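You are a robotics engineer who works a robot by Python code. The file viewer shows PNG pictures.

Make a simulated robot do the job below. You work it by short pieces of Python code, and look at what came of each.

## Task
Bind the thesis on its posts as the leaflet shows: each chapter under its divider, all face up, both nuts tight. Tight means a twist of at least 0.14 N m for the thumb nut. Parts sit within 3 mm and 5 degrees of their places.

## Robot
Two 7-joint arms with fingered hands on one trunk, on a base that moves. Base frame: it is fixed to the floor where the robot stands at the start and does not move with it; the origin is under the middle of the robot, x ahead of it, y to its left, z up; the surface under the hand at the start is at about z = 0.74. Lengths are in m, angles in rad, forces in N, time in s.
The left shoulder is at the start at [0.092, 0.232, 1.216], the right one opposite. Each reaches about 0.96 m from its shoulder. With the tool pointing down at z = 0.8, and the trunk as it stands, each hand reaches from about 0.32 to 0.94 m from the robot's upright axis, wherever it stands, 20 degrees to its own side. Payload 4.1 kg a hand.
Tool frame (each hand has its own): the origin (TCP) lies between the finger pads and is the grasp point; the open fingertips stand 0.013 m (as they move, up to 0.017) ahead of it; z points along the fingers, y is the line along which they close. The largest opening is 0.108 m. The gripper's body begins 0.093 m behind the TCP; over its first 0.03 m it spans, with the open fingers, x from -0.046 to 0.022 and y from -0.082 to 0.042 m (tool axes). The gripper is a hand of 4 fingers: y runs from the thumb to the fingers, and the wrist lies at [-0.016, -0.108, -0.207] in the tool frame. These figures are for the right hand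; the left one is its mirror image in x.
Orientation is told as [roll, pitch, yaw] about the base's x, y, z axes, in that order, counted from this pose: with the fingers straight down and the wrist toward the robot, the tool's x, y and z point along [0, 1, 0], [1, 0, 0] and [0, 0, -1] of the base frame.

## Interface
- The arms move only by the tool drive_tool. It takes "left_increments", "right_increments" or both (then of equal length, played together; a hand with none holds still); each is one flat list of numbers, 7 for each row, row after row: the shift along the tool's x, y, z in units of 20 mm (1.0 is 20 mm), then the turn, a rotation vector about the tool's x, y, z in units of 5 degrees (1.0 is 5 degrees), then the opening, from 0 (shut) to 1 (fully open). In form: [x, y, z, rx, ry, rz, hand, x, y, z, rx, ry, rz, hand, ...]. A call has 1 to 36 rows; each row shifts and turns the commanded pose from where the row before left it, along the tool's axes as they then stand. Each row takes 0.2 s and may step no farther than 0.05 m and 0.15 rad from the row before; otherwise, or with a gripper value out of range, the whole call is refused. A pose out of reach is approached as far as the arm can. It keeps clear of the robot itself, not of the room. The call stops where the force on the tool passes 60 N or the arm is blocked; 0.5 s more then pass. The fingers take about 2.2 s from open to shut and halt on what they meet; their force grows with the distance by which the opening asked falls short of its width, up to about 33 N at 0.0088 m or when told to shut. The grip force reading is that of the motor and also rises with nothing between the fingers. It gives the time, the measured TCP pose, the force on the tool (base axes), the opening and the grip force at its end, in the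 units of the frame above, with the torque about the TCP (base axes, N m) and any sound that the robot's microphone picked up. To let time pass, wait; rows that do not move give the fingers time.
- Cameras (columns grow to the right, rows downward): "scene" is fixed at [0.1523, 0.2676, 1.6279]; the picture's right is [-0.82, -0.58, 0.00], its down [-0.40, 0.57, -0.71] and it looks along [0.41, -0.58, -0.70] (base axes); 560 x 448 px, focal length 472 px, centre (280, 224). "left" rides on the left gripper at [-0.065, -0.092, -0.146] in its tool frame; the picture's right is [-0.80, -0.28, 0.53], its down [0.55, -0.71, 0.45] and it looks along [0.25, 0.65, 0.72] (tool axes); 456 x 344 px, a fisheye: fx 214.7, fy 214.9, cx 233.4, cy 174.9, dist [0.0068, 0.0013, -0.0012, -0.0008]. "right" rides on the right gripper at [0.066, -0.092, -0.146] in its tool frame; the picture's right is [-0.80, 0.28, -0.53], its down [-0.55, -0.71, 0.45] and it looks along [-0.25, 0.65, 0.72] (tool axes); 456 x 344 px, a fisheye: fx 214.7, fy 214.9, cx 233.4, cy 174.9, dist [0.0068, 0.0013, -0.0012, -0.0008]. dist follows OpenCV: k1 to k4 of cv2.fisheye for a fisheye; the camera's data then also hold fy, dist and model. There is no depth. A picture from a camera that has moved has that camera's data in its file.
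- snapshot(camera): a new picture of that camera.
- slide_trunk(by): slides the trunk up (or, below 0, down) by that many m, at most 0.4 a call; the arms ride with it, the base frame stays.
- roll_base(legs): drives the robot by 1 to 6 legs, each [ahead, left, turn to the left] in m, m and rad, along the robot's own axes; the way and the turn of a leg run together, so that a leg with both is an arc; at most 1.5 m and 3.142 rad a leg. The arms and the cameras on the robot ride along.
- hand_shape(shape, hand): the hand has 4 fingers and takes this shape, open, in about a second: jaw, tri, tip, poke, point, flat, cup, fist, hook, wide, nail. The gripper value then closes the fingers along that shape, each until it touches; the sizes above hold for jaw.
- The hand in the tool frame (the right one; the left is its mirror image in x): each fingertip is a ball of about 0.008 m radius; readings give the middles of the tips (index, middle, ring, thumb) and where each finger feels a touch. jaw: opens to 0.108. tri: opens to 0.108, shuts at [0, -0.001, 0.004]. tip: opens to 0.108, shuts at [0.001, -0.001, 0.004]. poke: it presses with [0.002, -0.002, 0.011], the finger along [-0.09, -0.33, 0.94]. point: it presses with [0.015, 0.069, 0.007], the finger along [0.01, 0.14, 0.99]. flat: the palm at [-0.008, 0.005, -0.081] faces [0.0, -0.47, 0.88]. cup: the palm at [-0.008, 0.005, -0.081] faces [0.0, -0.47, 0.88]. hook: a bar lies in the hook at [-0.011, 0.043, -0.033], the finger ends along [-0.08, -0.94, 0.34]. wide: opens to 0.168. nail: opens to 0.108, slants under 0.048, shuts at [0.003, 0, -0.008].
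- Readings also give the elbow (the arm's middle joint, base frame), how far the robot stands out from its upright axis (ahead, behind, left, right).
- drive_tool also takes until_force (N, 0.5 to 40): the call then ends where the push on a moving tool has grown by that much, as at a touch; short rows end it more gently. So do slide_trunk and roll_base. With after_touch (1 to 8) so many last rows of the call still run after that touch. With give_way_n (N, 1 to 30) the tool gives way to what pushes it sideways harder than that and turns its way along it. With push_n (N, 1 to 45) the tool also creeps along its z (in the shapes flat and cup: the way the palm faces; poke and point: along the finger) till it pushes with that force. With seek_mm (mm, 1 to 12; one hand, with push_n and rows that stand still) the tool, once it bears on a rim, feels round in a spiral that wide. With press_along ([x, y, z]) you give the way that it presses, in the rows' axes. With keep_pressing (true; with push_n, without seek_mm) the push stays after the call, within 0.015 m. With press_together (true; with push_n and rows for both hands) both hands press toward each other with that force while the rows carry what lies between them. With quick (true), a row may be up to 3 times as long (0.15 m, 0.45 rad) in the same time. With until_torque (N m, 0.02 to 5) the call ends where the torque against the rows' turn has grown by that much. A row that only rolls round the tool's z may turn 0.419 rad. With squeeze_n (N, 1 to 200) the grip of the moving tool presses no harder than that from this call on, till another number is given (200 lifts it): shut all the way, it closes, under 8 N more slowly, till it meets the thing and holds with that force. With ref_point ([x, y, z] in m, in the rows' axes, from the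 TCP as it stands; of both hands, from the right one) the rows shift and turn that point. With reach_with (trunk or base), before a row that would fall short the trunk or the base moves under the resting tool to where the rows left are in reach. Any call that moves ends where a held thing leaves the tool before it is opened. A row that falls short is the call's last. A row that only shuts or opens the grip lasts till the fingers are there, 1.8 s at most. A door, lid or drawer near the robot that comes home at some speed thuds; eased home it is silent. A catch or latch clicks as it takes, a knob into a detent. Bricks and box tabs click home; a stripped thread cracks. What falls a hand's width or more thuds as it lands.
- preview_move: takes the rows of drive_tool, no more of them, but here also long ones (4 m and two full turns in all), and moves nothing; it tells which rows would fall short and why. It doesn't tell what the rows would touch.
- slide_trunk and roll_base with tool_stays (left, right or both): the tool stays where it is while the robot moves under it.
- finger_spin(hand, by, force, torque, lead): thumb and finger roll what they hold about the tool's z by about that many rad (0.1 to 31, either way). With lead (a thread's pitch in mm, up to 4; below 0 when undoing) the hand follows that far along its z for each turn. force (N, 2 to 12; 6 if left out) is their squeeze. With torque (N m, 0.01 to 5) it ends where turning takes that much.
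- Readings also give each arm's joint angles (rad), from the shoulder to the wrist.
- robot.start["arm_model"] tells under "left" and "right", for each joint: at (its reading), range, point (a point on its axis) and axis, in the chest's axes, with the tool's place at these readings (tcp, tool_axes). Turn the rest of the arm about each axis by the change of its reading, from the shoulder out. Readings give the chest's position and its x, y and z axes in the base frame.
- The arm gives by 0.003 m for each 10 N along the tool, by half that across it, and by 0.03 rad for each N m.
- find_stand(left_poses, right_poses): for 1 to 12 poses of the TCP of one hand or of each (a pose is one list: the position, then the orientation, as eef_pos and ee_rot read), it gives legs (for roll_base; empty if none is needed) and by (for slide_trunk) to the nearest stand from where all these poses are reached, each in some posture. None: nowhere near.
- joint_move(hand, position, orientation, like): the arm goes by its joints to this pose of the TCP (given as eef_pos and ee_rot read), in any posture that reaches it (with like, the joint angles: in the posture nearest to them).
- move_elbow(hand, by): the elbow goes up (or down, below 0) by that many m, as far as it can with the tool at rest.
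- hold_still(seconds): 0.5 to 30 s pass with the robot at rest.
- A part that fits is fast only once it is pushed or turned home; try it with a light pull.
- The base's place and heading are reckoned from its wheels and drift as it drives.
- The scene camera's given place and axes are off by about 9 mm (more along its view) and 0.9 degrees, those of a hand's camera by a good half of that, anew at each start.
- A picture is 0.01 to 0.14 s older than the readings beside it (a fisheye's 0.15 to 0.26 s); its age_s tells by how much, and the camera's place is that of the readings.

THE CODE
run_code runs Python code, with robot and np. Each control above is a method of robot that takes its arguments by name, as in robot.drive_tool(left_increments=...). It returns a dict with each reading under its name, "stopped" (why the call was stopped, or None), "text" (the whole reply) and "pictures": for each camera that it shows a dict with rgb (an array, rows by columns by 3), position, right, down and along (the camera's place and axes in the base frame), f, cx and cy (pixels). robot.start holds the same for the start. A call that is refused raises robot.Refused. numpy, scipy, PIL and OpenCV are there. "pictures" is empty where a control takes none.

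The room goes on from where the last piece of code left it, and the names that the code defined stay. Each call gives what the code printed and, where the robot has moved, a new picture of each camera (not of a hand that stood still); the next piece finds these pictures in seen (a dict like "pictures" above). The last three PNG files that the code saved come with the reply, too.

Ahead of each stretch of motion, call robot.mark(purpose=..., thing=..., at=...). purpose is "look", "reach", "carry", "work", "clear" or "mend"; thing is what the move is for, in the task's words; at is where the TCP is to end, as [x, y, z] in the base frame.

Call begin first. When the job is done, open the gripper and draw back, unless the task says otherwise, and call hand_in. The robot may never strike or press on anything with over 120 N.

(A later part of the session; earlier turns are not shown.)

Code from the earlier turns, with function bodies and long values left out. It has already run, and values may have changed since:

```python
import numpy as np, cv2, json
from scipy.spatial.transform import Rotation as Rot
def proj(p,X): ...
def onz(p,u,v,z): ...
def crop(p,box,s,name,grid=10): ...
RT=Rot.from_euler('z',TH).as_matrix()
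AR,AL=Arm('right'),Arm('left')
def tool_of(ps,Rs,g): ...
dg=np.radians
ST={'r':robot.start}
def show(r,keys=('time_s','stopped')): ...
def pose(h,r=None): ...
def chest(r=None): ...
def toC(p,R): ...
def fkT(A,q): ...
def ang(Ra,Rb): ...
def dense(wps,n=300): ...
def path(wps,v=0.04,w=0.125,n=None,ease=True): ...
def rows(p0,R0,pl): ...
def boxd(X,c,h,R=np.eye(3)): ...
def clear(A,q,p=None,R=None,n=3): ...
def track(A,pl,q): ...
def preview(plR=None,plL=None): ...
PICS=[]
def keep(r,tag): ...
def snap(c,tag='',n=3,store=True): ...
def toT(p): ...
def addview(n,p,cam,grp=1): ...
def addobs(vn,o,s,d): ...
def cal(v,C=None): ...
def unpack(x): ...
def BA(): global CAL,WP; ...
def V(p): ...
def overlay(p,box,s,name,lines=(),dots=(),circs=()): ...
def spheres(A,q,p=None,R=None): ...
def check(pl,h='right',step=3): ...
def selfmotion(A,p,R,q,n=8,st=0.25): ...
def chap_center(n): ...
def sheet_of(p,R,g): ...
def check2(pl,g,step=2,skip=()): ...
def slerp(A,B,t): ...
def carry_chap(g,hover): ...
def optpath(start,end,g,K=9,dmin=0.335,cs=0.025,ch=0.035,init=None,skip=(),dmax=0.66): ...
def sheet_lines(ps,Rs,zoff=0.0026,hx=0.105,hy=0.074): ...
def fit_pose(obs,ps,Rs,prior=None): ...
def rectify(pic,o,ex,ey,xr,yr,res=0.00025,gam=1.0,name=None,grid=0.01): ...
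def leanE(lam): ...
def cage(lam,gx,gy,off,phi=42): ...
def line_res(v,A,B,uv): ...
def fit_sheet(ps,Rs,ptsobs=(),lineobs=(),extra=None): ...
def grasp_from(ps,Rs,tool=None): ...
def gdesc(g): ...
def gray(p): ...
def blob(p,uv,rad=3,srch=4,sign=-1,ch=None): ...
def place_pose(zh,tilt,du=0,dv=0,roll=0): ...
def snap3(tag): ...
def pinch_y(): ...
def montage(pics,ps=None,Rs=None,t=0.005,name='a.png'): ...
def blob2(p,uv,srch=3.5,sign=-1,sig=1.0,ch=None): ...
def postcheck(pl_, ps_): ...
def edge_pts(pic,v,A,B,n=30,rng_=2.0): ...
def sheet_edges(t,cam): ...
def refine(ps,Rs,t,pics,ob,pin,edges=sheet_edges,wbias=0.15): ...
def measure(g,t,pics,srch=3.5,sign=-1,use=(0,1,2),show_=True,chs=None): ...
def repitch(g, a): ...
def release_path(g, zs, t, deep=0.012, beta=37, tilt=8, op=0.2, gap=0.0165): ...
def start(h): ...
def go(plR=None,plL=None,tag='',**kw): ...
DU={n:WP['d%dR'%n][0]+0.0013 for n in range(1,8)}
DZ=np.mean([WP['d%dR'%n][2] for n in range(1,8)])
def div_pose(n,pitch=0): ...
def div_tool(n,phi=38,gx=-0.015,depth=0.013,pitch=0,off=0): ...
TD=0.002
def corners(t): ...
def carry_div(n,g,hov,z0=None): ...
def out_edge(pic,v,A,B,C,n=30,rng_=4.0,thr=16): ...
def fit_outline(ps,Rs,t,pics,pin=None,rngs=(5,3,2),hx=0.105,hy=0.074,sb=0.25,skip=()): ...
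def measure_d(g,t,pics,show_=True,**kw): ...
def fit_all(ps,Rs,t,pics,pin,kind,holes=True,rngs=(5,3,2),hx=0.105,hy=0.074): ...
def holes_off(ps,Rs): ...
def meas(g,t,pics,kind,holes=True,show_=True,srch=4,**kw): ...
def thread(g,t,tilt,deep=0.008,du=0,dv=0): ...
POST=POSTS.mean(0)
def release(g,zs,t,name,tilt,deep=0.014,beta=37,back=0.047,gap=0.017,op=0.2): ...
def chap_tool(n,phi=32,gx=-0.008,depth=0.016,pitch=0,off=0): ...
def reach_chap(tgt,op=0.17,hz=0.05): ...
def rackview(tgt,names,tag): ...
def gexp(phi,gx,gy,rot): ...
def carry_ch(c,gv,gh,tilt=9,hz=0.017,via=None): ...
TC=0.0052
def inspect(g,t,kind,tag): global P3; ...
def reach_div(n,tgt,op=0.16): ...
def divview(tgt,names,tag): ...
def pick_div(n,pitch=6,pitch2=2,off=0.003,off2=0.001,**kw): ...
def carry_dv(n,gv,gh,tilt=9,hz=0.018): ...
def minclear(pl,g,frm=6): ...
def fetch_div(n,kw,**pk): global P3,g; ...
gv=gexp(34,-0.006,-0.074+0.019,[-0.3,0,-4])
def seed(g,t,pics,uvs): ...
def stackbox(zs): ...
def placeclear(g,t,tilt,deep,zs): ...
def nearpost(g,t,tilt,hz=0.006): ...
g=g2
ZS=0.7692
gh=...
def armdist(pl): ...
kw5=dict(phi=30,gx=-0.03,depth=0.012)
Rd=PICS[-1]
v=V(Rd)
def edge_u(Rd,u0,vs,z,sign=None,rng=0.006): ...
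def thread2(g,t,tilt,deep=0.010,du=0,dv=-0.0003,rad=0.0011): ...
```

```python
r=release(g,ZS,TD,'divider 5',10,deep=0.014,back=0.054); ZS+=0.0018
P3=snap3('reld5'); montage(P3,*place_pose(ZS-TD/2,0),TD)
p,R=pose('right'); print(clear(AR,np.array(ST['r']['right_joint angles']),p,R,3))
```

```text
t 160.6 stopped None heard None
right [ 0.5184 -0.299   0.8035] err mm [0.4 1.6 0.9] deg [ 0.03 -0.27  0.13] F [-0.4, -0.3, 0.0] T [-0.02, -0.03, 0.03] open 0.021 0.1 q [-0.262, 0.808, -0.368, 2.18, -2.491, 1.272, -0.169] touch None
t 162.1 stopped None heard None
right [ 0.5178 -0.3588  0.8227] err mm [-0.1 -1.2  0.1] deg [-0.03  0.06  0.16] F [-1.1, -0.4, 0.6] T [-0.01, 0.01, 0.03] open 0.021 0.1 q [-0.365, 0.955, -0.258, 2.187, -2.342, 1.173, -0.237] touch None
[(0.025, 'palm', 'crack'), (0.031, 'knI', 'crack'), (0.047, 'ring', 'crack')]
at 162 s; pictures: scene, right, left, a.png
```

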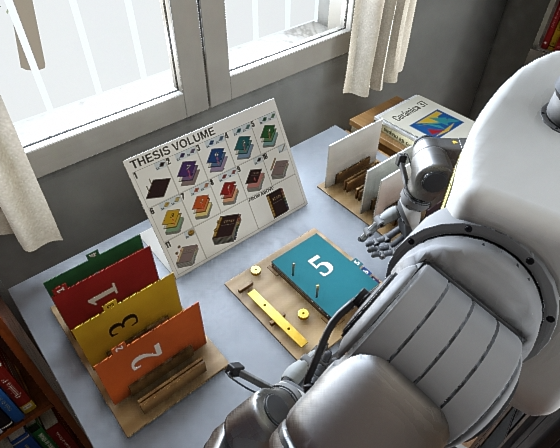

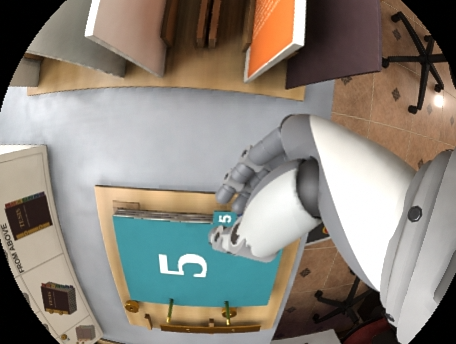

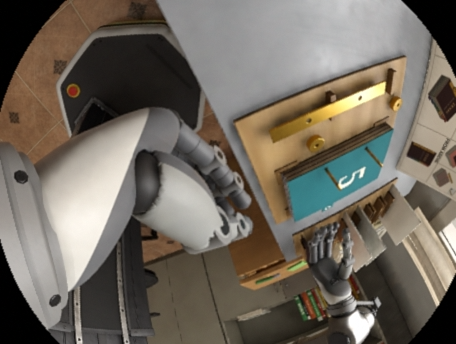

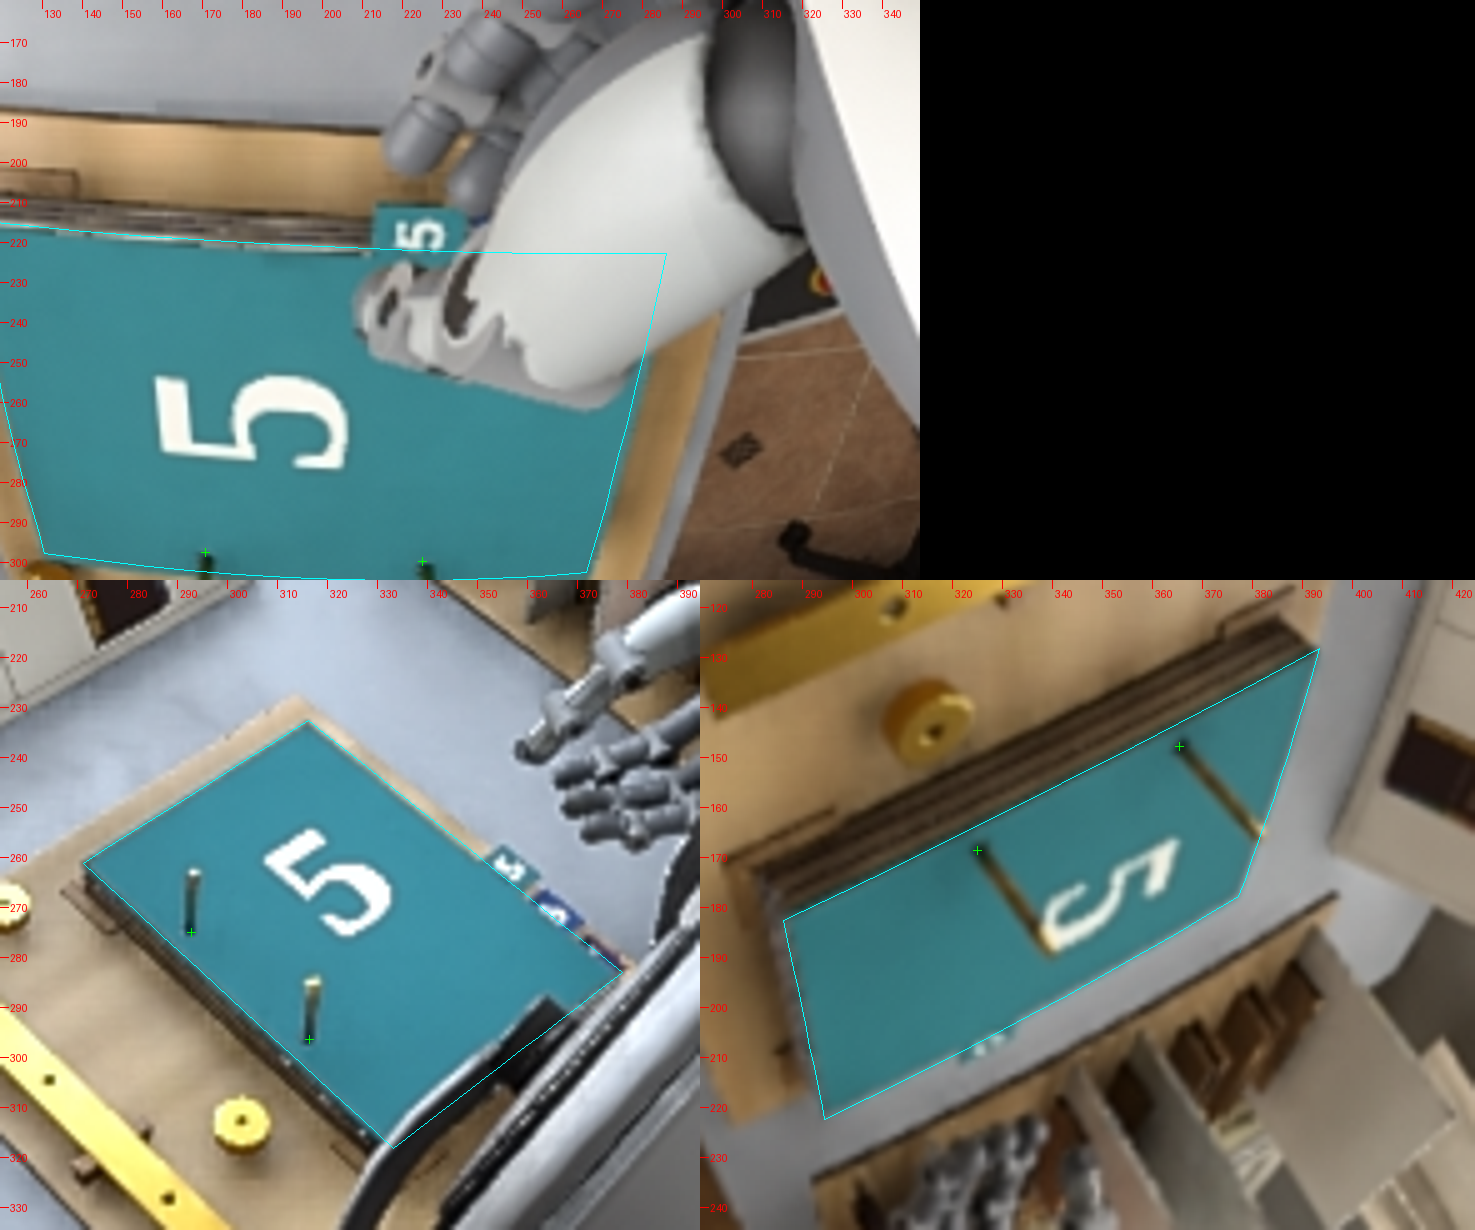

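```python
kwC=dict(phi=34,gx=-0.006,depth=0.018); tC=chap_tool('C',off=-0.001,**kwC)
pl=reach_chap(tC); a,b=minclear(pl,None,1); rr=preview(pl)
if a>0.015 and 'every row' in rr['text']:
    robot.mark(purpose='reach',thing='chapter 4',at=list(RT@tC[0]))
    r=go(pl); Rd=rackview(tC,['A','C','D','G'],'hc4')
else: check(pl,step=1)
```

```text
rows 16 arm (0.031, 'knI', 'crack') sheet None end q [ 0.61  1.29 -1.05  1.6  -1.72  1.97  0.93] ikerr 0.0
every row is in reach
right fingertips at the last pose, as now bent (base frame): [[0.408, -0.71, 0.927], [0.411, -0.695, 0.917], [0.416, -0.679, 0.91], [0.446, -0.713, 0.922]]
t 165.7 stopped None heard None
right [ 0.5926 -0.5765  0.9247] err mm [ 1.5  0.  -1.6] deg [-0.15  0.06  0.02] F [0.3, -0.7, 0.1] T [0.02, -0.02, -0.03] open 0.0195 0.0 q [0.66, 1.307, -1.133, 1.623, -1.686, 1.93, 0.949] touch None
at 166 s; pictures: scene, right, left, a.png
```

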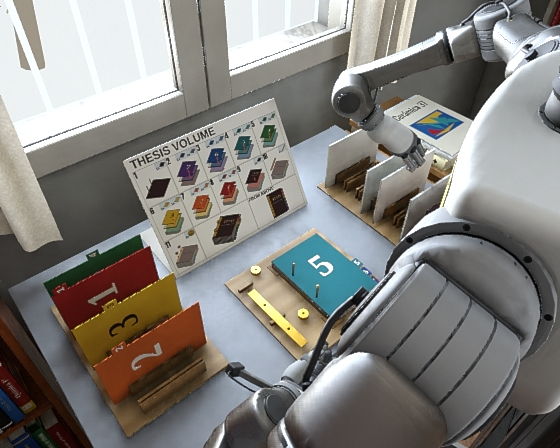

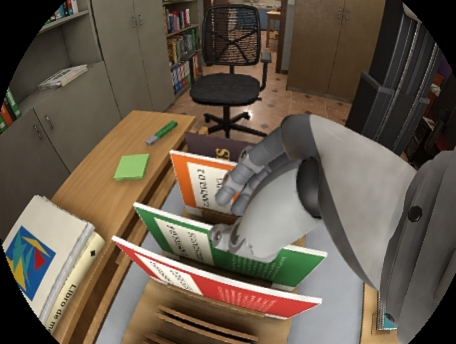

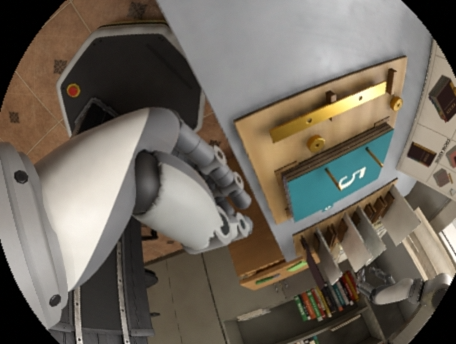

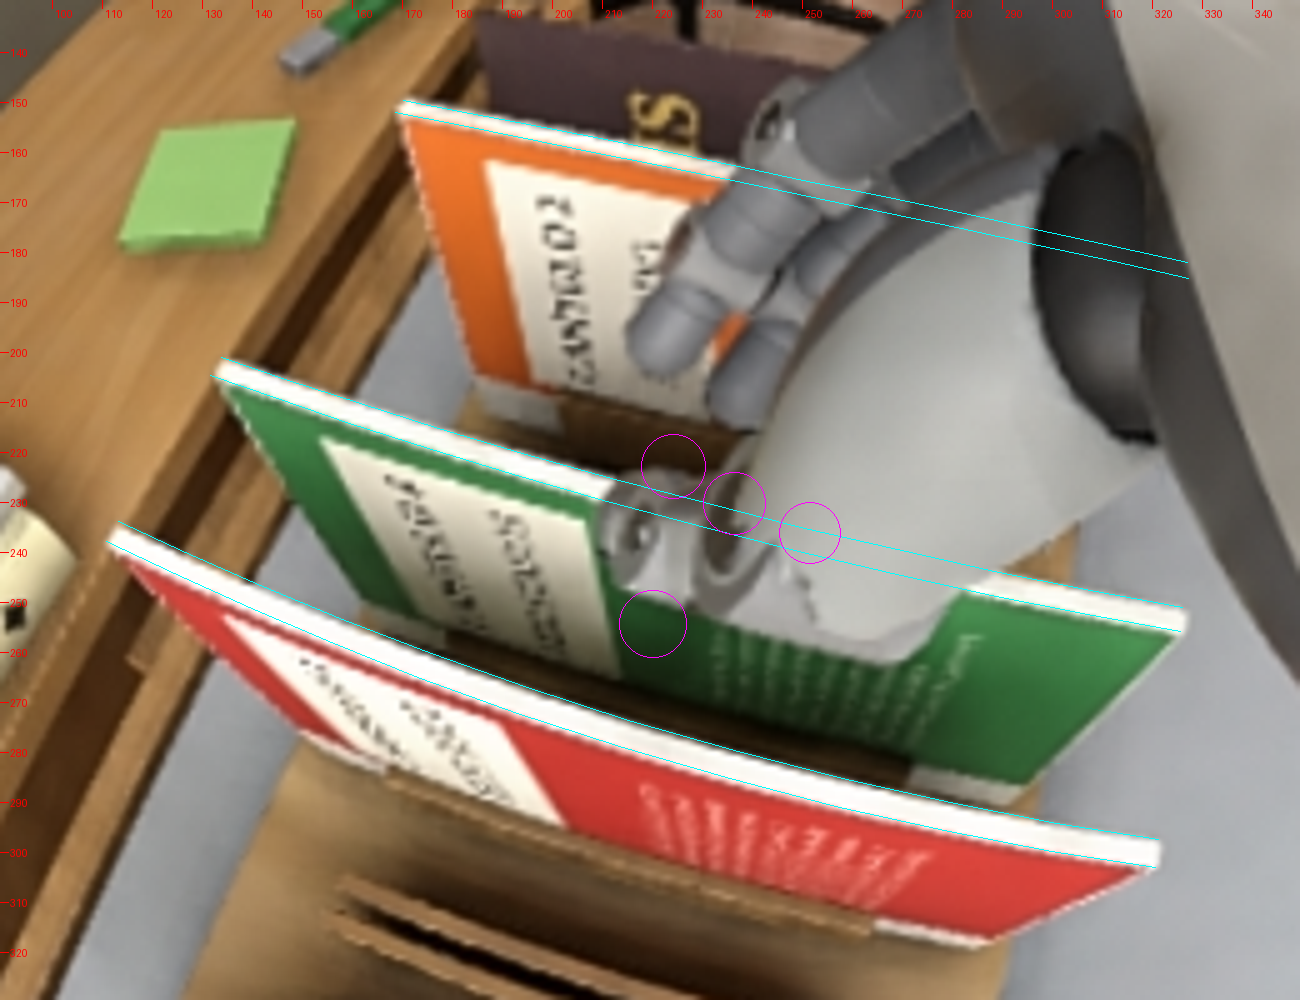

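```python
def robust_chap(gh,t,pics,show_=True):
    p,R=pose('right'); pin=p+R@np.array([0.002,pinch_y(),0.003]); Vs=[V(pic) for pic in pics]; best=None
    HX=(np.array([0.04,0.062,t/2]),np.array([-0.04,0.062,t/2]))
    for rx in (0,-2,2):
        for rz in (0,-3,3):
            for ry in (0,2,-2):
                g0=(gh[0],gh[1]@Rot.from_rotvec(dg(np.array([rx,ry,rz],float))).as_matrix()); ps,Rs=sheet_of(p,R,g0)
                bl=[(v,X,*blob2(pic,proj(v,ps+Rs@X),srch=3.5)) for pic,v in zip(pics,Vs) for X in HX]
                if not all(np.isfinite(b[2]).all() for b in bl): continue
                ps,Rs,e=fit_sheet(ps,Rs,[b[:3] for b in bl],extra=lambda ps,Rs:[Rs[:,2]@(pin-ps)/0.001])
                sc=np.sqrt(np.mean(np.square(e)))/min(b[3] for b in bl)
                if best is None or sc<best[0]: best=(sc,grasp_from(ps,Rs),np.abs(e).max(),[round(b[3],1) for b in bl])
    print('seed',round(best[0],3),round(best[2],2),best[3])
    return meas(best[1],t,pics,'chap',srch=2.0,rngs=(2.5,2,1.6),show_=show_)
def pinch_chap(tg):
    r=go(path([(*pose('right'),0.17),(tg[0]+[0,0,0.025],tg[1],0.17),(*tg,0.17)],v=0.018),until_force=8)
    if r['stopped']: return False
    r=go([(*tg,0)]*4); return (not r['stopped']) and r['right_grasp_force']>15 and r.get('right_touch') is not None and all(x is not None for x in r['right_touch'])
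def bring_chap(n,num,kw,tilt,hz=0.014):
    global g,P3,gh,gv,pl
    gv=gexp(kw['phi'],kw['gx'],-0.074+kw['depth']+0.001,[-0.3,0,-4]); gh=gexp(kw['phi']+1,kw['gx']+0.001,-0.074+kw['depth']+0.001,[0,0,-5.5]); gh=(gh[0]+[0,0,0.001],gh[1])
    pl=carry_ch(chap_center(n),gv,gh,tilt=tilt,hz=hz); a,b=minclear(pl,gh,9); rr=preview(pl)
    if 'every row' not in rr['text'] or a<0.012 or b<0.012: print('PATH PROBLEM'); return
    robot.mark(purpose='carry',thing='chapter %d'%num,at=list(RT@tool_of(*place_pose(0.80,dg(tilt)),gh)[0]))
    r=go(pl); P3=snap3('hovc%d'%num)
    if not r['stopped']: g=robust_chap(gh,TC,P3)
if pinch_chap(tC): bring_chap('C',4,kwC,10)
```

```text
t 168.1 stopped None heard None
right [ 0.5915 -0.5755  0.8757] err mm [ 0.3  1.  -0.6] deg [-0.03  0.    0.14] F [0.9, 0.6, -0.4] T [0.02, -0.01, -0.04] open 0.0195 0.0 q [0.703, 1.248, -1.29, 1.534, -1.689, 1.806, 0.935] touch None
t 169.4 stopped None heard None
right [ 0.5909 -0.5767  0.8753] err mm [-0.2 -0.2 -1. ] deg [-0.03  0.    0.14] F [-0.3, -0.1, 0.0] T [0.04, 0.02, 0.04] open 0.0025 33.1 q [0.703, 1.248, -1.29, 1.532, -1.691, 1.806, 0.932] touch [[0.0083, 0.0004, 0.0045], [-0.0093, -0.0001, 0.0046], [-0.0281, 0.0, 0.0011], [0.0006, -0.0054, 0.0036]]
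rows 30 arm (0.046, 'ring', 'crack') sheet (0.028, 'crack') end q [-0.32  1.07 -0.54  2.2  -2.83  0.5   0.16] ikerr 0.0
every row is in reach
right fingertips at the last pose, as now bent (base frame): [[0.455, -0.431, 0.848], [0.442, -0.418, 0.843], [0.428, -0.406, 0.841], [0.448, -0.422, 0.862]]
t 176.1 stopped None heard None
right [ 0.5382 -0.3014  0.8514] err mm [ 0.6 -0.6  2.3] deg [ 0.21 -0.12 -0.03] F [-0.6, -0.5, -0.6] T [-0.04, 0.03, 0.01] open 0.0 33.2 q [-0.353, 1.056, -0.508, 2.208, -2.801, 0.503, 0.12] touch [[0.0076, 0.0009, 0.0043], [-0.0091, -0.0001, 0.0027], [-0.0268, -0.0014, -0.0002], [0.001, -0.0032, 0.002]]
seed 0.016 0.5 [17.8, 29.0, 36.3, 47.0, 39.1, 37.4]
holes only [[2.0, 5.5, 14.4], [2.0, 6.3, 13.3]] maxres 0.6
r0:29/0.1 r1:27/-0.5 r2:25/-0.6 r3:9/-1.3 s0:30/-0.3 s1:30/0.0 s2:30/0.7 l0:30/0.2 l1:29/0.4 | holes r[0.1, 0.1] r[-0.1, -0.1] s[0.5, 0.3] s[0.2, 0.0] l[0.0, 0.0] l[0.1, -0.1] | dR [ -3.4   0.3  -0.1   8.3 -13.   -0.4]
HOLES-POSTS mm [[0.9, 7.1, 15.7], [0.9, 8.5, 14.8]] tilt 10.6 tcp in sheet mm [ -2.9 -63.6  -0.7] phi 34.0 tool-vs-sheet rot(xyz tool) [ 0.5  0.  -4.7]
at 176 s; pictures: scene, right, left, a.png
```

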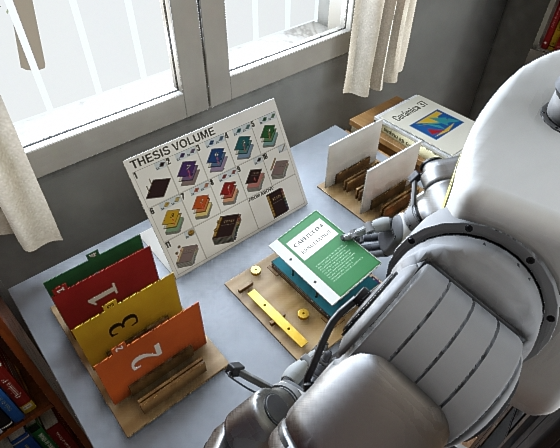

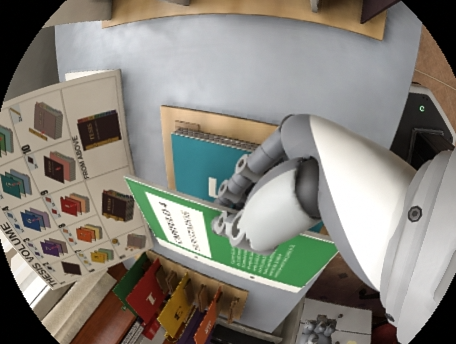

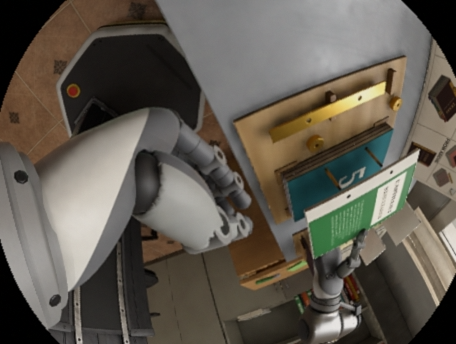

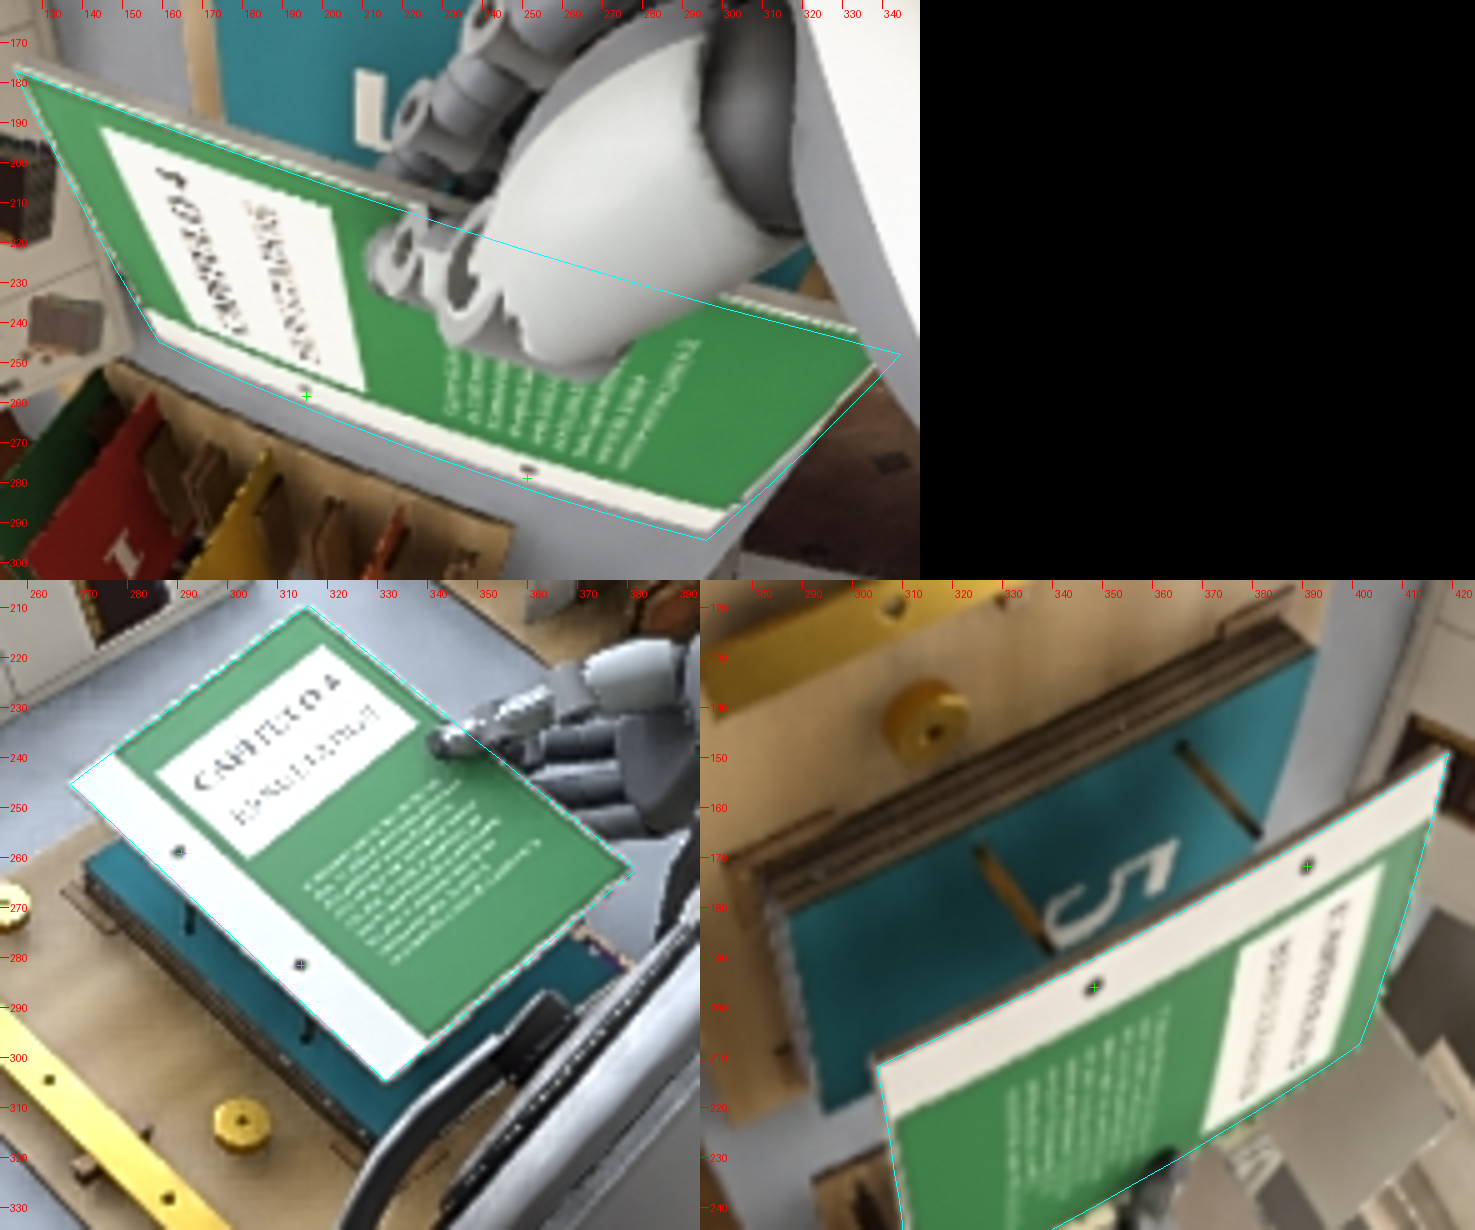

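```python
def holefit(g,t,pics,srch=2.0):
    ps,Rs=sheet_of(*pose('right'),g); p,R=pose('right'); pin=p+R@np.array([0.002,pinch_y(),0.003])
    ob=[(V(pic),X,blob2(pic,proj(V(pic),ps+Rs@X),srch=srch)[0]) for pic in pics for X in (np.array([0.04,0.062,t/2]),np.array([-0.04,0.062,t/2]))]
    ps,Rs,e=fit_sheet(ps,Rs,ob,extra=lambda ps,Rs:[Rs[:,2]@(pin-ps)/0.001]); return grasp_from(ps,Rs)
def gmix(a,b,w=0.5):
    p,R=pose('right'); (p1,R1),(p2,R2)=sheet_of(p,R,a),sheet_of(p,R,b); h=np.array([0,0.062,0]); Rm=slerp(R1,R2,w)
    return grasp_from((1-w)*(p1+R1@h)+w*(p2+R2@h)-Rm@h,Rm)
g=gmix(g,holefit(g,TC,P3,3)); print(holes_off(*sheet_of(*pose('right'),g)),placeclear(g,TC,10,0.014,ZS))
r=nearpost(g,TC,10,hz=0.005); P3=snap3('nearc4'); g2=meas(g,TC,P3,'chap',srch=2.5,rngs=(2.5,2,1.6))
```

```text
[[1.5, 6.3, 15.0], [1.4, 7.4, 14.0]] ([(0.0059, 'pipR'), (0.0127, 'pipM')], [(0.024, 'pipM', 'board'), (0.025, 'pipR', 'board')], array([-0.34,  1.04, -0.54,  2.07, -2.69,  0.37, -0.01]))
t 177.2 stopped None heard None
right [ 0.5392 -0.3085  0.8423] err mm [0.5 0.4 0.6] deg [ 0.17 -0.11 -0.22] F [0.7, -0.1, -0.8] T [-0.07, 0.02, 0.01] open 0.0 32.7 q [-0.363, 1.058, -0.506, 2.136, -2.707, 0.408, 0.03] touch [[0.0077, 0.0011, 0.0037], [-0.0093, 0.0003, 0.0035], [-0.0264, -0.0008, 0.0], [0.0008, -0.0046, 0.0021]]
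holes only [[1.9, -0.2, 8.1], [1.8, 0.5, 7.7]] maxres 0.4
r0:29/0.2 r1:29/-1.0 r2:25/-0.7 r3:16/-1.0 s0:30/-0.4 s1:30/-0.1 s2:30/0.7 l0:30/0.2 l1:30/0.8 | holes r[0.1, 0.1] r[-0.1, -0.1] s[0.4, 0.1] s[0.0, 0.1] l[0.1, 0.0] l[0.1, 0.0] | dR [-0.2 -0.2  0.5 -0.1 -3.2 -0.8]
HOLES-POSTS mm [[1.7, -0.5, 7.8], [1.6, 0.3, 7.5]] tilt 9.7 tcp in sheet mm [ -3.9 -62.4  -0.2] phi 33.8 tool-vs-sheet rot(xyz tool) [ 0.9  0.  -4.2]
at 177 s; pictures: scene, right, left, a.png
```

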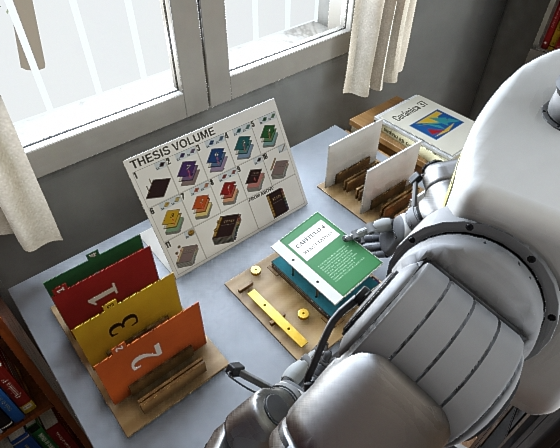

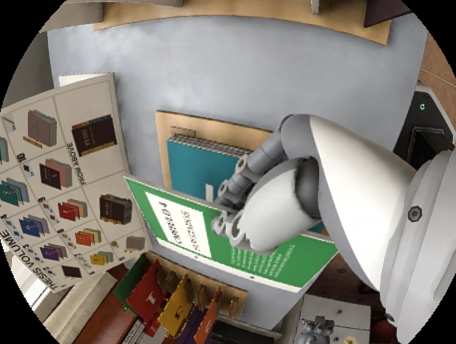

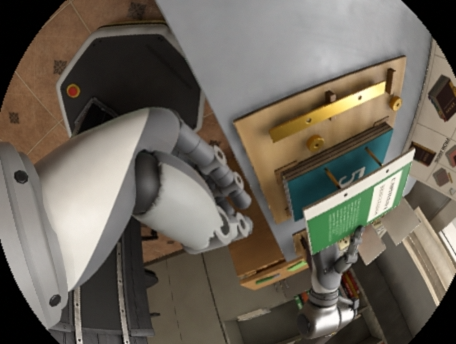

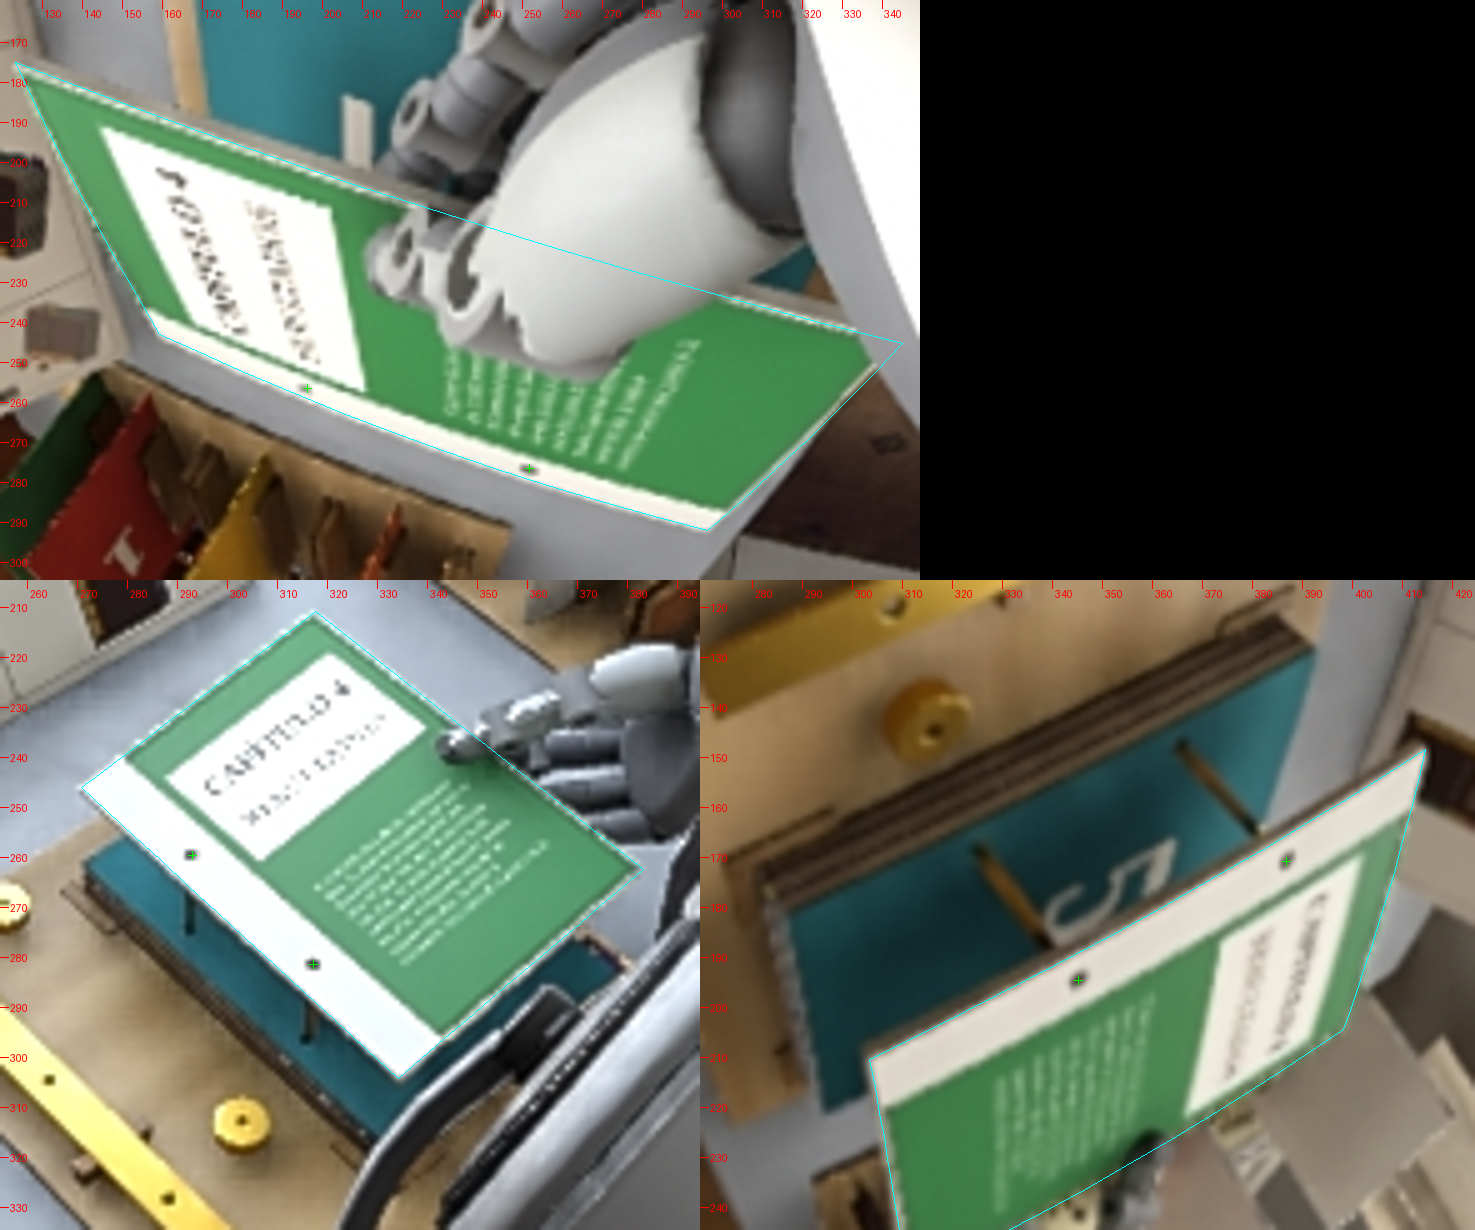

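```python
g=g2; r=thread2(g,TC,10,deep=0.011,du=0.0007,dv=-0.0004); g3=inspect(g,TC,'chap','thr4')
```

```text
t 179.3 stopped None heard None
right [ 0.5385 -0.3087  0.8269] err mm [-1.   0.1  0.1] deg [ 0.12 -0.03 -0.09] F [-0.2, 0.4, -0.9] T [-0.11, 0.06, 0.01] open 0.0 32.8 q [-0.408, 0.984, -0.452, 2.068, -2.543, 0.386, -0.213] touch [[0.0081, 0.001, 0.0043], [-0.0101, 0.0001, 0.004], [-0.027, -0.0007, -0.0004], [0.0011, -0.0047, 0.0018]]
r0:30/0.0 r1:29/-0.5 r2:28/-0.3 r3:17/-0.3 s0:30/-0.5 s1:22/-1.0 s2:8/-0.2 l0:30/-0.5 l1:18/-0.6 | holes  | dR [-0.  -0.  -0.4  0.3  0.3  1.1]
HOLES-POSTS mm [[1.0, 1.5, -5.3], [0.9, 1.1, -5.8]] tilt 9.2 tcp in sheet mm [ -5.6 -63.6  -1.4] phi 34.2 tool-vs-sheet rot(xyz tool) [ 0.1  0.  -4.4]
at 179 s; pictures: scene, right, a.png
```

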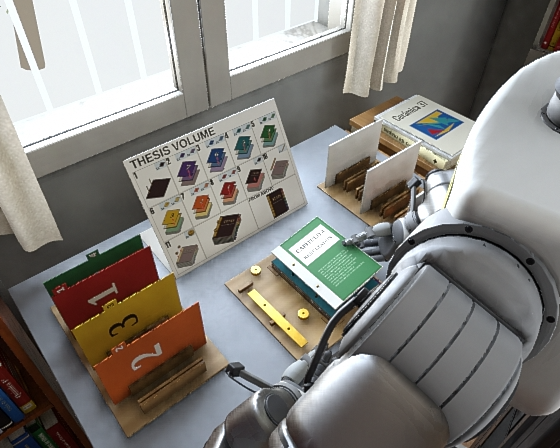

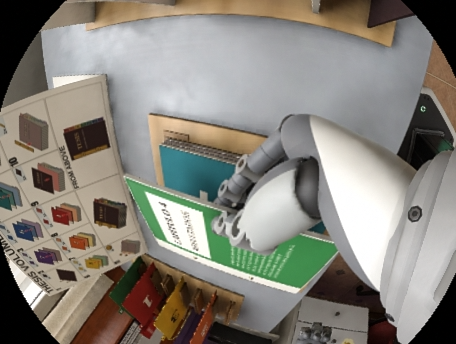

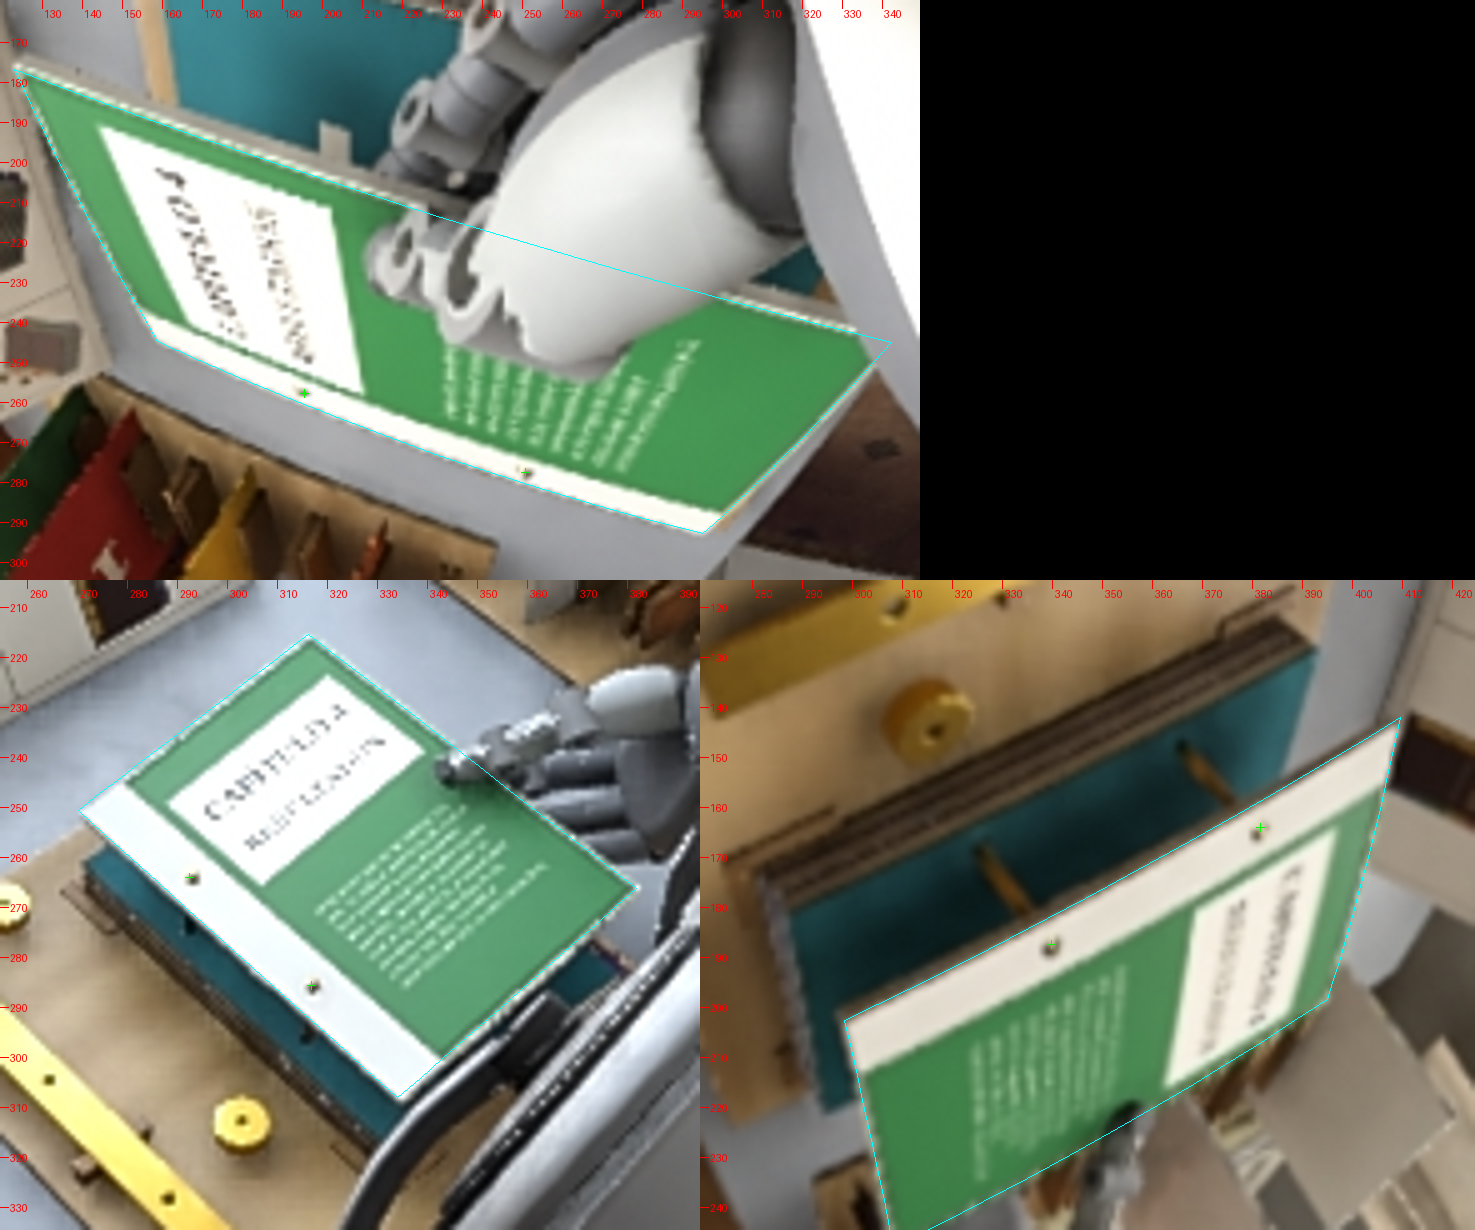

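```python
r=release(g,ZS,TC,'chapter 4',10,deep=0.014,back=0.038); ZS+=0.0046
P3=snap3('rel4'); montage(P3,*place_pose(ZS-TC/2,0),TC)
```

```text
t 181.8 stopped None heard None
right [ 0.5462 -0.3023  0.8052] err mm [0.5 1.4 0.8] deg [ 0.07  0.2  -0.19] F [0.2, -0.4, -0.1] T [-0.01, -0.03, -0.03] open 0.0193 0.1 q [-0.143, 0.899, -0.457, 2.133, -2.429, 1.225, -0.061] touch [None, None, [-0.0295, 0.0137, -0.003], None]
t 183.3 stopped None heard None
right [ 0.5453 -0.3445  0.8235] err mm [-0.4  0.2 -0.9] deg [ 0.07  0.2  -0.08] F [0.5, -0.1, -0.3] T [0.01, 0.02, -0.01] open 0.0195 0.0 q [-0.209, 1.021, -0.389, 2.155, -2.325, 1.154, -0.099] touch None
at 183 s; pictures: scene, right, left, a.png
```

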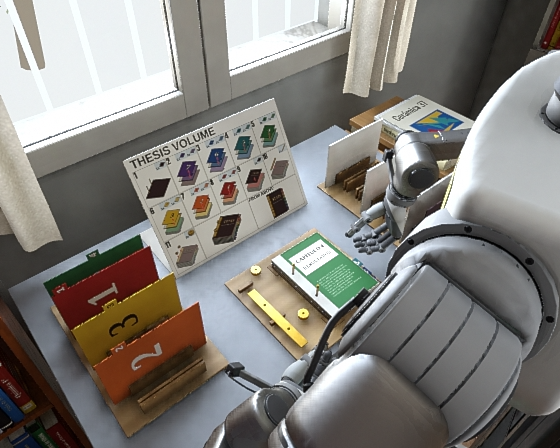

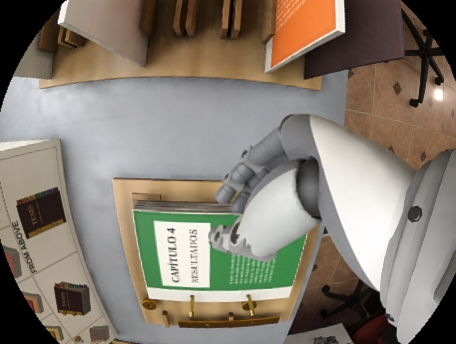

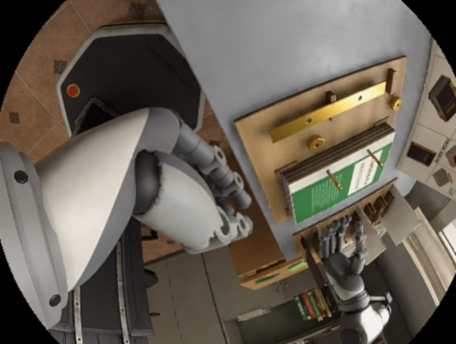

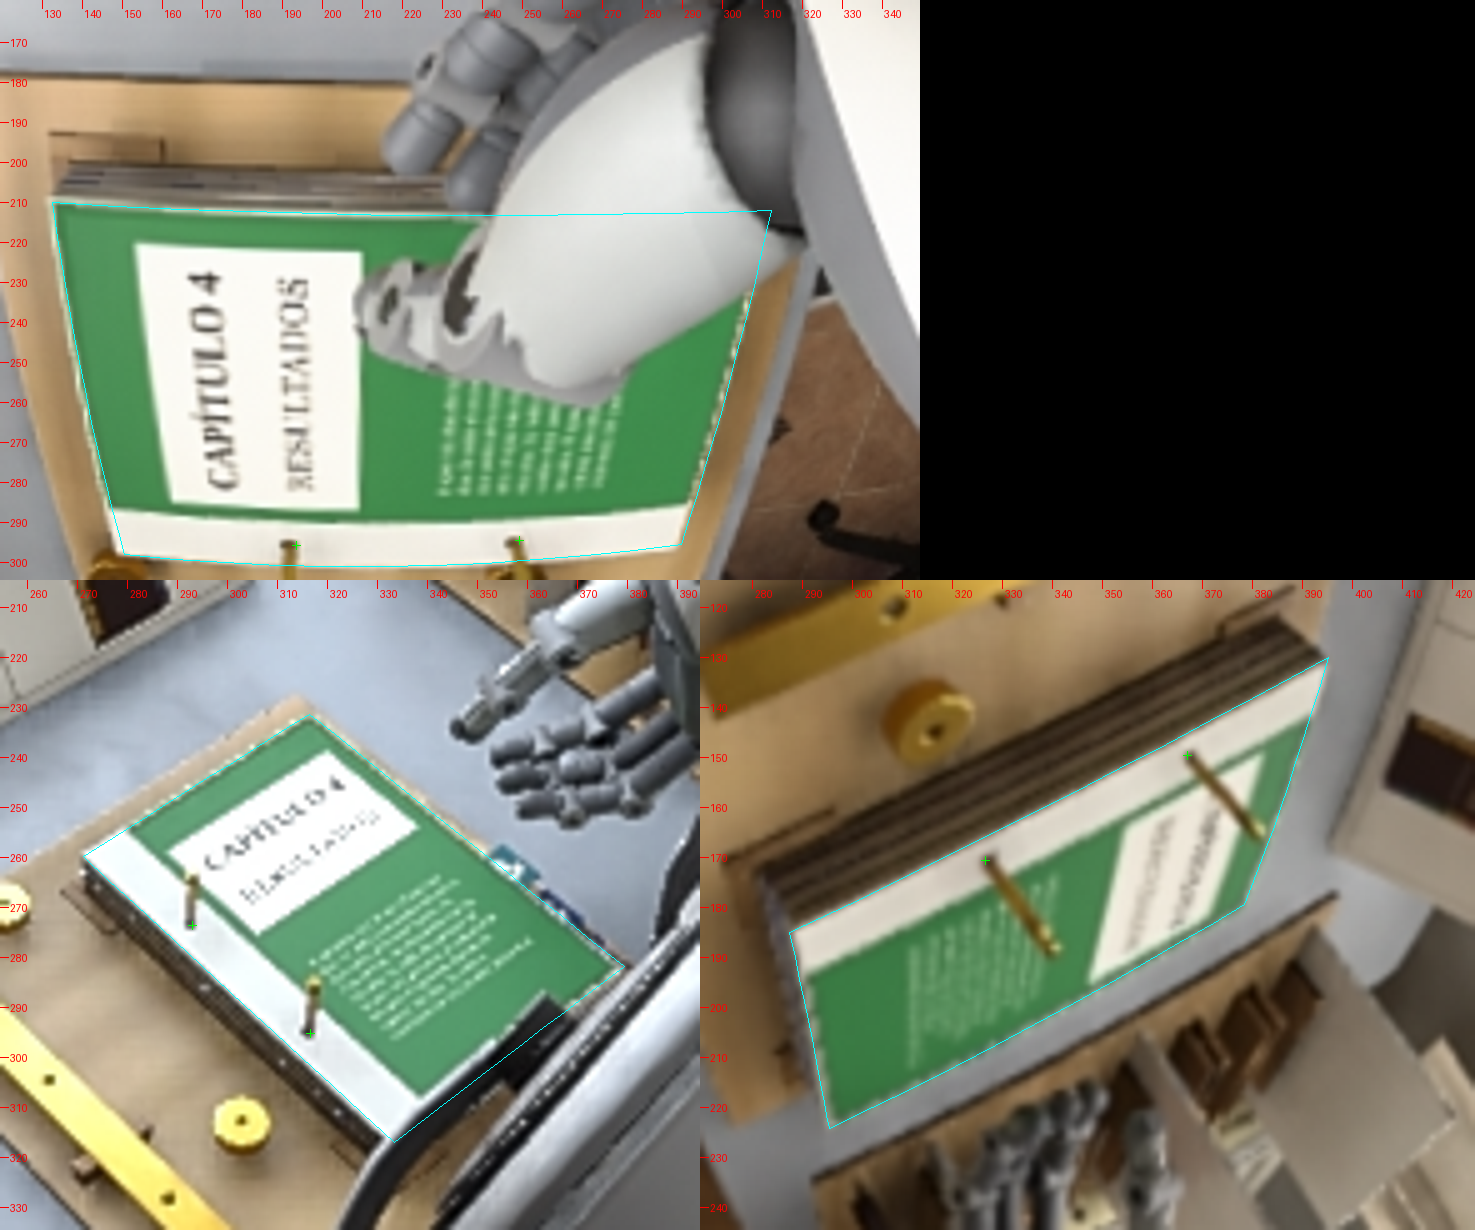

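```python
kw4=dict(phi=32,gx=-0.03,depth=0.013); t=div_tool(4,pitch=3,off=0.001,**kw4); pl=reach_div(4,t)
a,b=minclear(pl,None,1); rr=preview(pl+[(*t,0.16)]); check(pl+[(*t,0.16)],step=3)
if a>0.015 and 'every row' in rr['text']:
    robot.mark(purpose='reach',thing='divider 4',at=list(RT@t[0]))
    r=go(pl); Rd=divview(t,[4,1,3],'hd4'); print(edge_u(Rd,DU[4],[0.066,0.19,0.2,0.22,0.25],DZ),edge_u(Rd,DU[1],[0.07,0.15,0.18,0.2,0.22],DZ))
```

```text
rows 20 arm (0.035, 'pipR', 'drack') sheet None end q [ 1.17  0.33 -1.25  1.2  -2.66  0.87 -1.29] ikerr 0.0
every row is in reach
right fingertips at the last pose, as now bent (base frame): [[0.835, -0.068, 0.882], [0.832, -0.083, 0.874], [0.828, -0.1, 0.868], [0.797, -0.067, 0.877]]
0 [ 0.55   -0.3375  0.8367] [-0.18  1.04 -0.4   2.18 -2.33  1.18 -0.1 ] 0.0 [(0.048, 'palm', 'crack'), (0.052, 'knI', 'crack')]
3 [ 0.5718 -0.284   0.8943] [ 0.06  1.04 -0.51  2.32 -2.44  1.36 -0.16] 0.0 [(0.105, 'wrist', 'torso'), (0.106, 'knI', 'crack')]
6 [ 0.5875 -0.2215  0.9278] [ 0.31  0.96 -0.68  2.38 -2.56  1.52 -0.31] 0.0 [(0.088, 'wrist', 'torso'), (0.12, 'pipR', 'posts')]
9 [ 0.631  -0.1491  0.9494] [ 0.58  0.86 -0.85  2.27 -2.63  1.55 -0.53] 0.0 [(0.123, 'pipR', 'posts'), (0.127, 'wrist', 'torso')]
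12 [ 0.7079 -0.0734  0.9653] [ 0.83  0.77 -0.98  2.02 -2.64  1.38 -0.83] 0.0 [(0.123, 'pipI', 'leaf'), (0.123, 'pipM', 'leaf')]
15 [0.7789 0.0243 0.9717] [ 1.05  0.61 -1.11  1.66 -2.63  1.13 -1.13] 0.0 [(0.062, 'pipM', 'leaf'), (0.063, 'pipR', 'leaf')]
18 [0.8093 0.128  0.9416] [ 1.18  0.36 -1.23  1.25 -2.65  0.9  -1.31] 0.0 [(0.047, 'pipR', 'drack'), (0.056, 'knR', 'leaf')]
20 [0.8093 0.1342 0.8812] [ 1.13  0.29 -1.28  1.11 -2.71  0.79 -1.26] 0.0 [(-0.004, 'thenar', 'drack'), (0.006, 'knR', 'drack')]
t 188.4 stopped None heard None
right [0.8063 0.1335 0.9248] err mm [-3.  -0.7 -1.4] deg [-0.26 -0.21  0.09] F [-0.1, 1.0, -0.7] T [0.0, -0.02, 0.01] open 0.015 0.0 q [1.061, 0.311, -1.068, 1.246, -2.747, 0.942, -1.435] touch None
[0.8095, 0.8095, 0.8095, 0.8097, 0.8095] [0.766, 0.767, 0.7672, 0.7676, 0.7662]
at 188 s; pictures: scene, right, left, b.png
```

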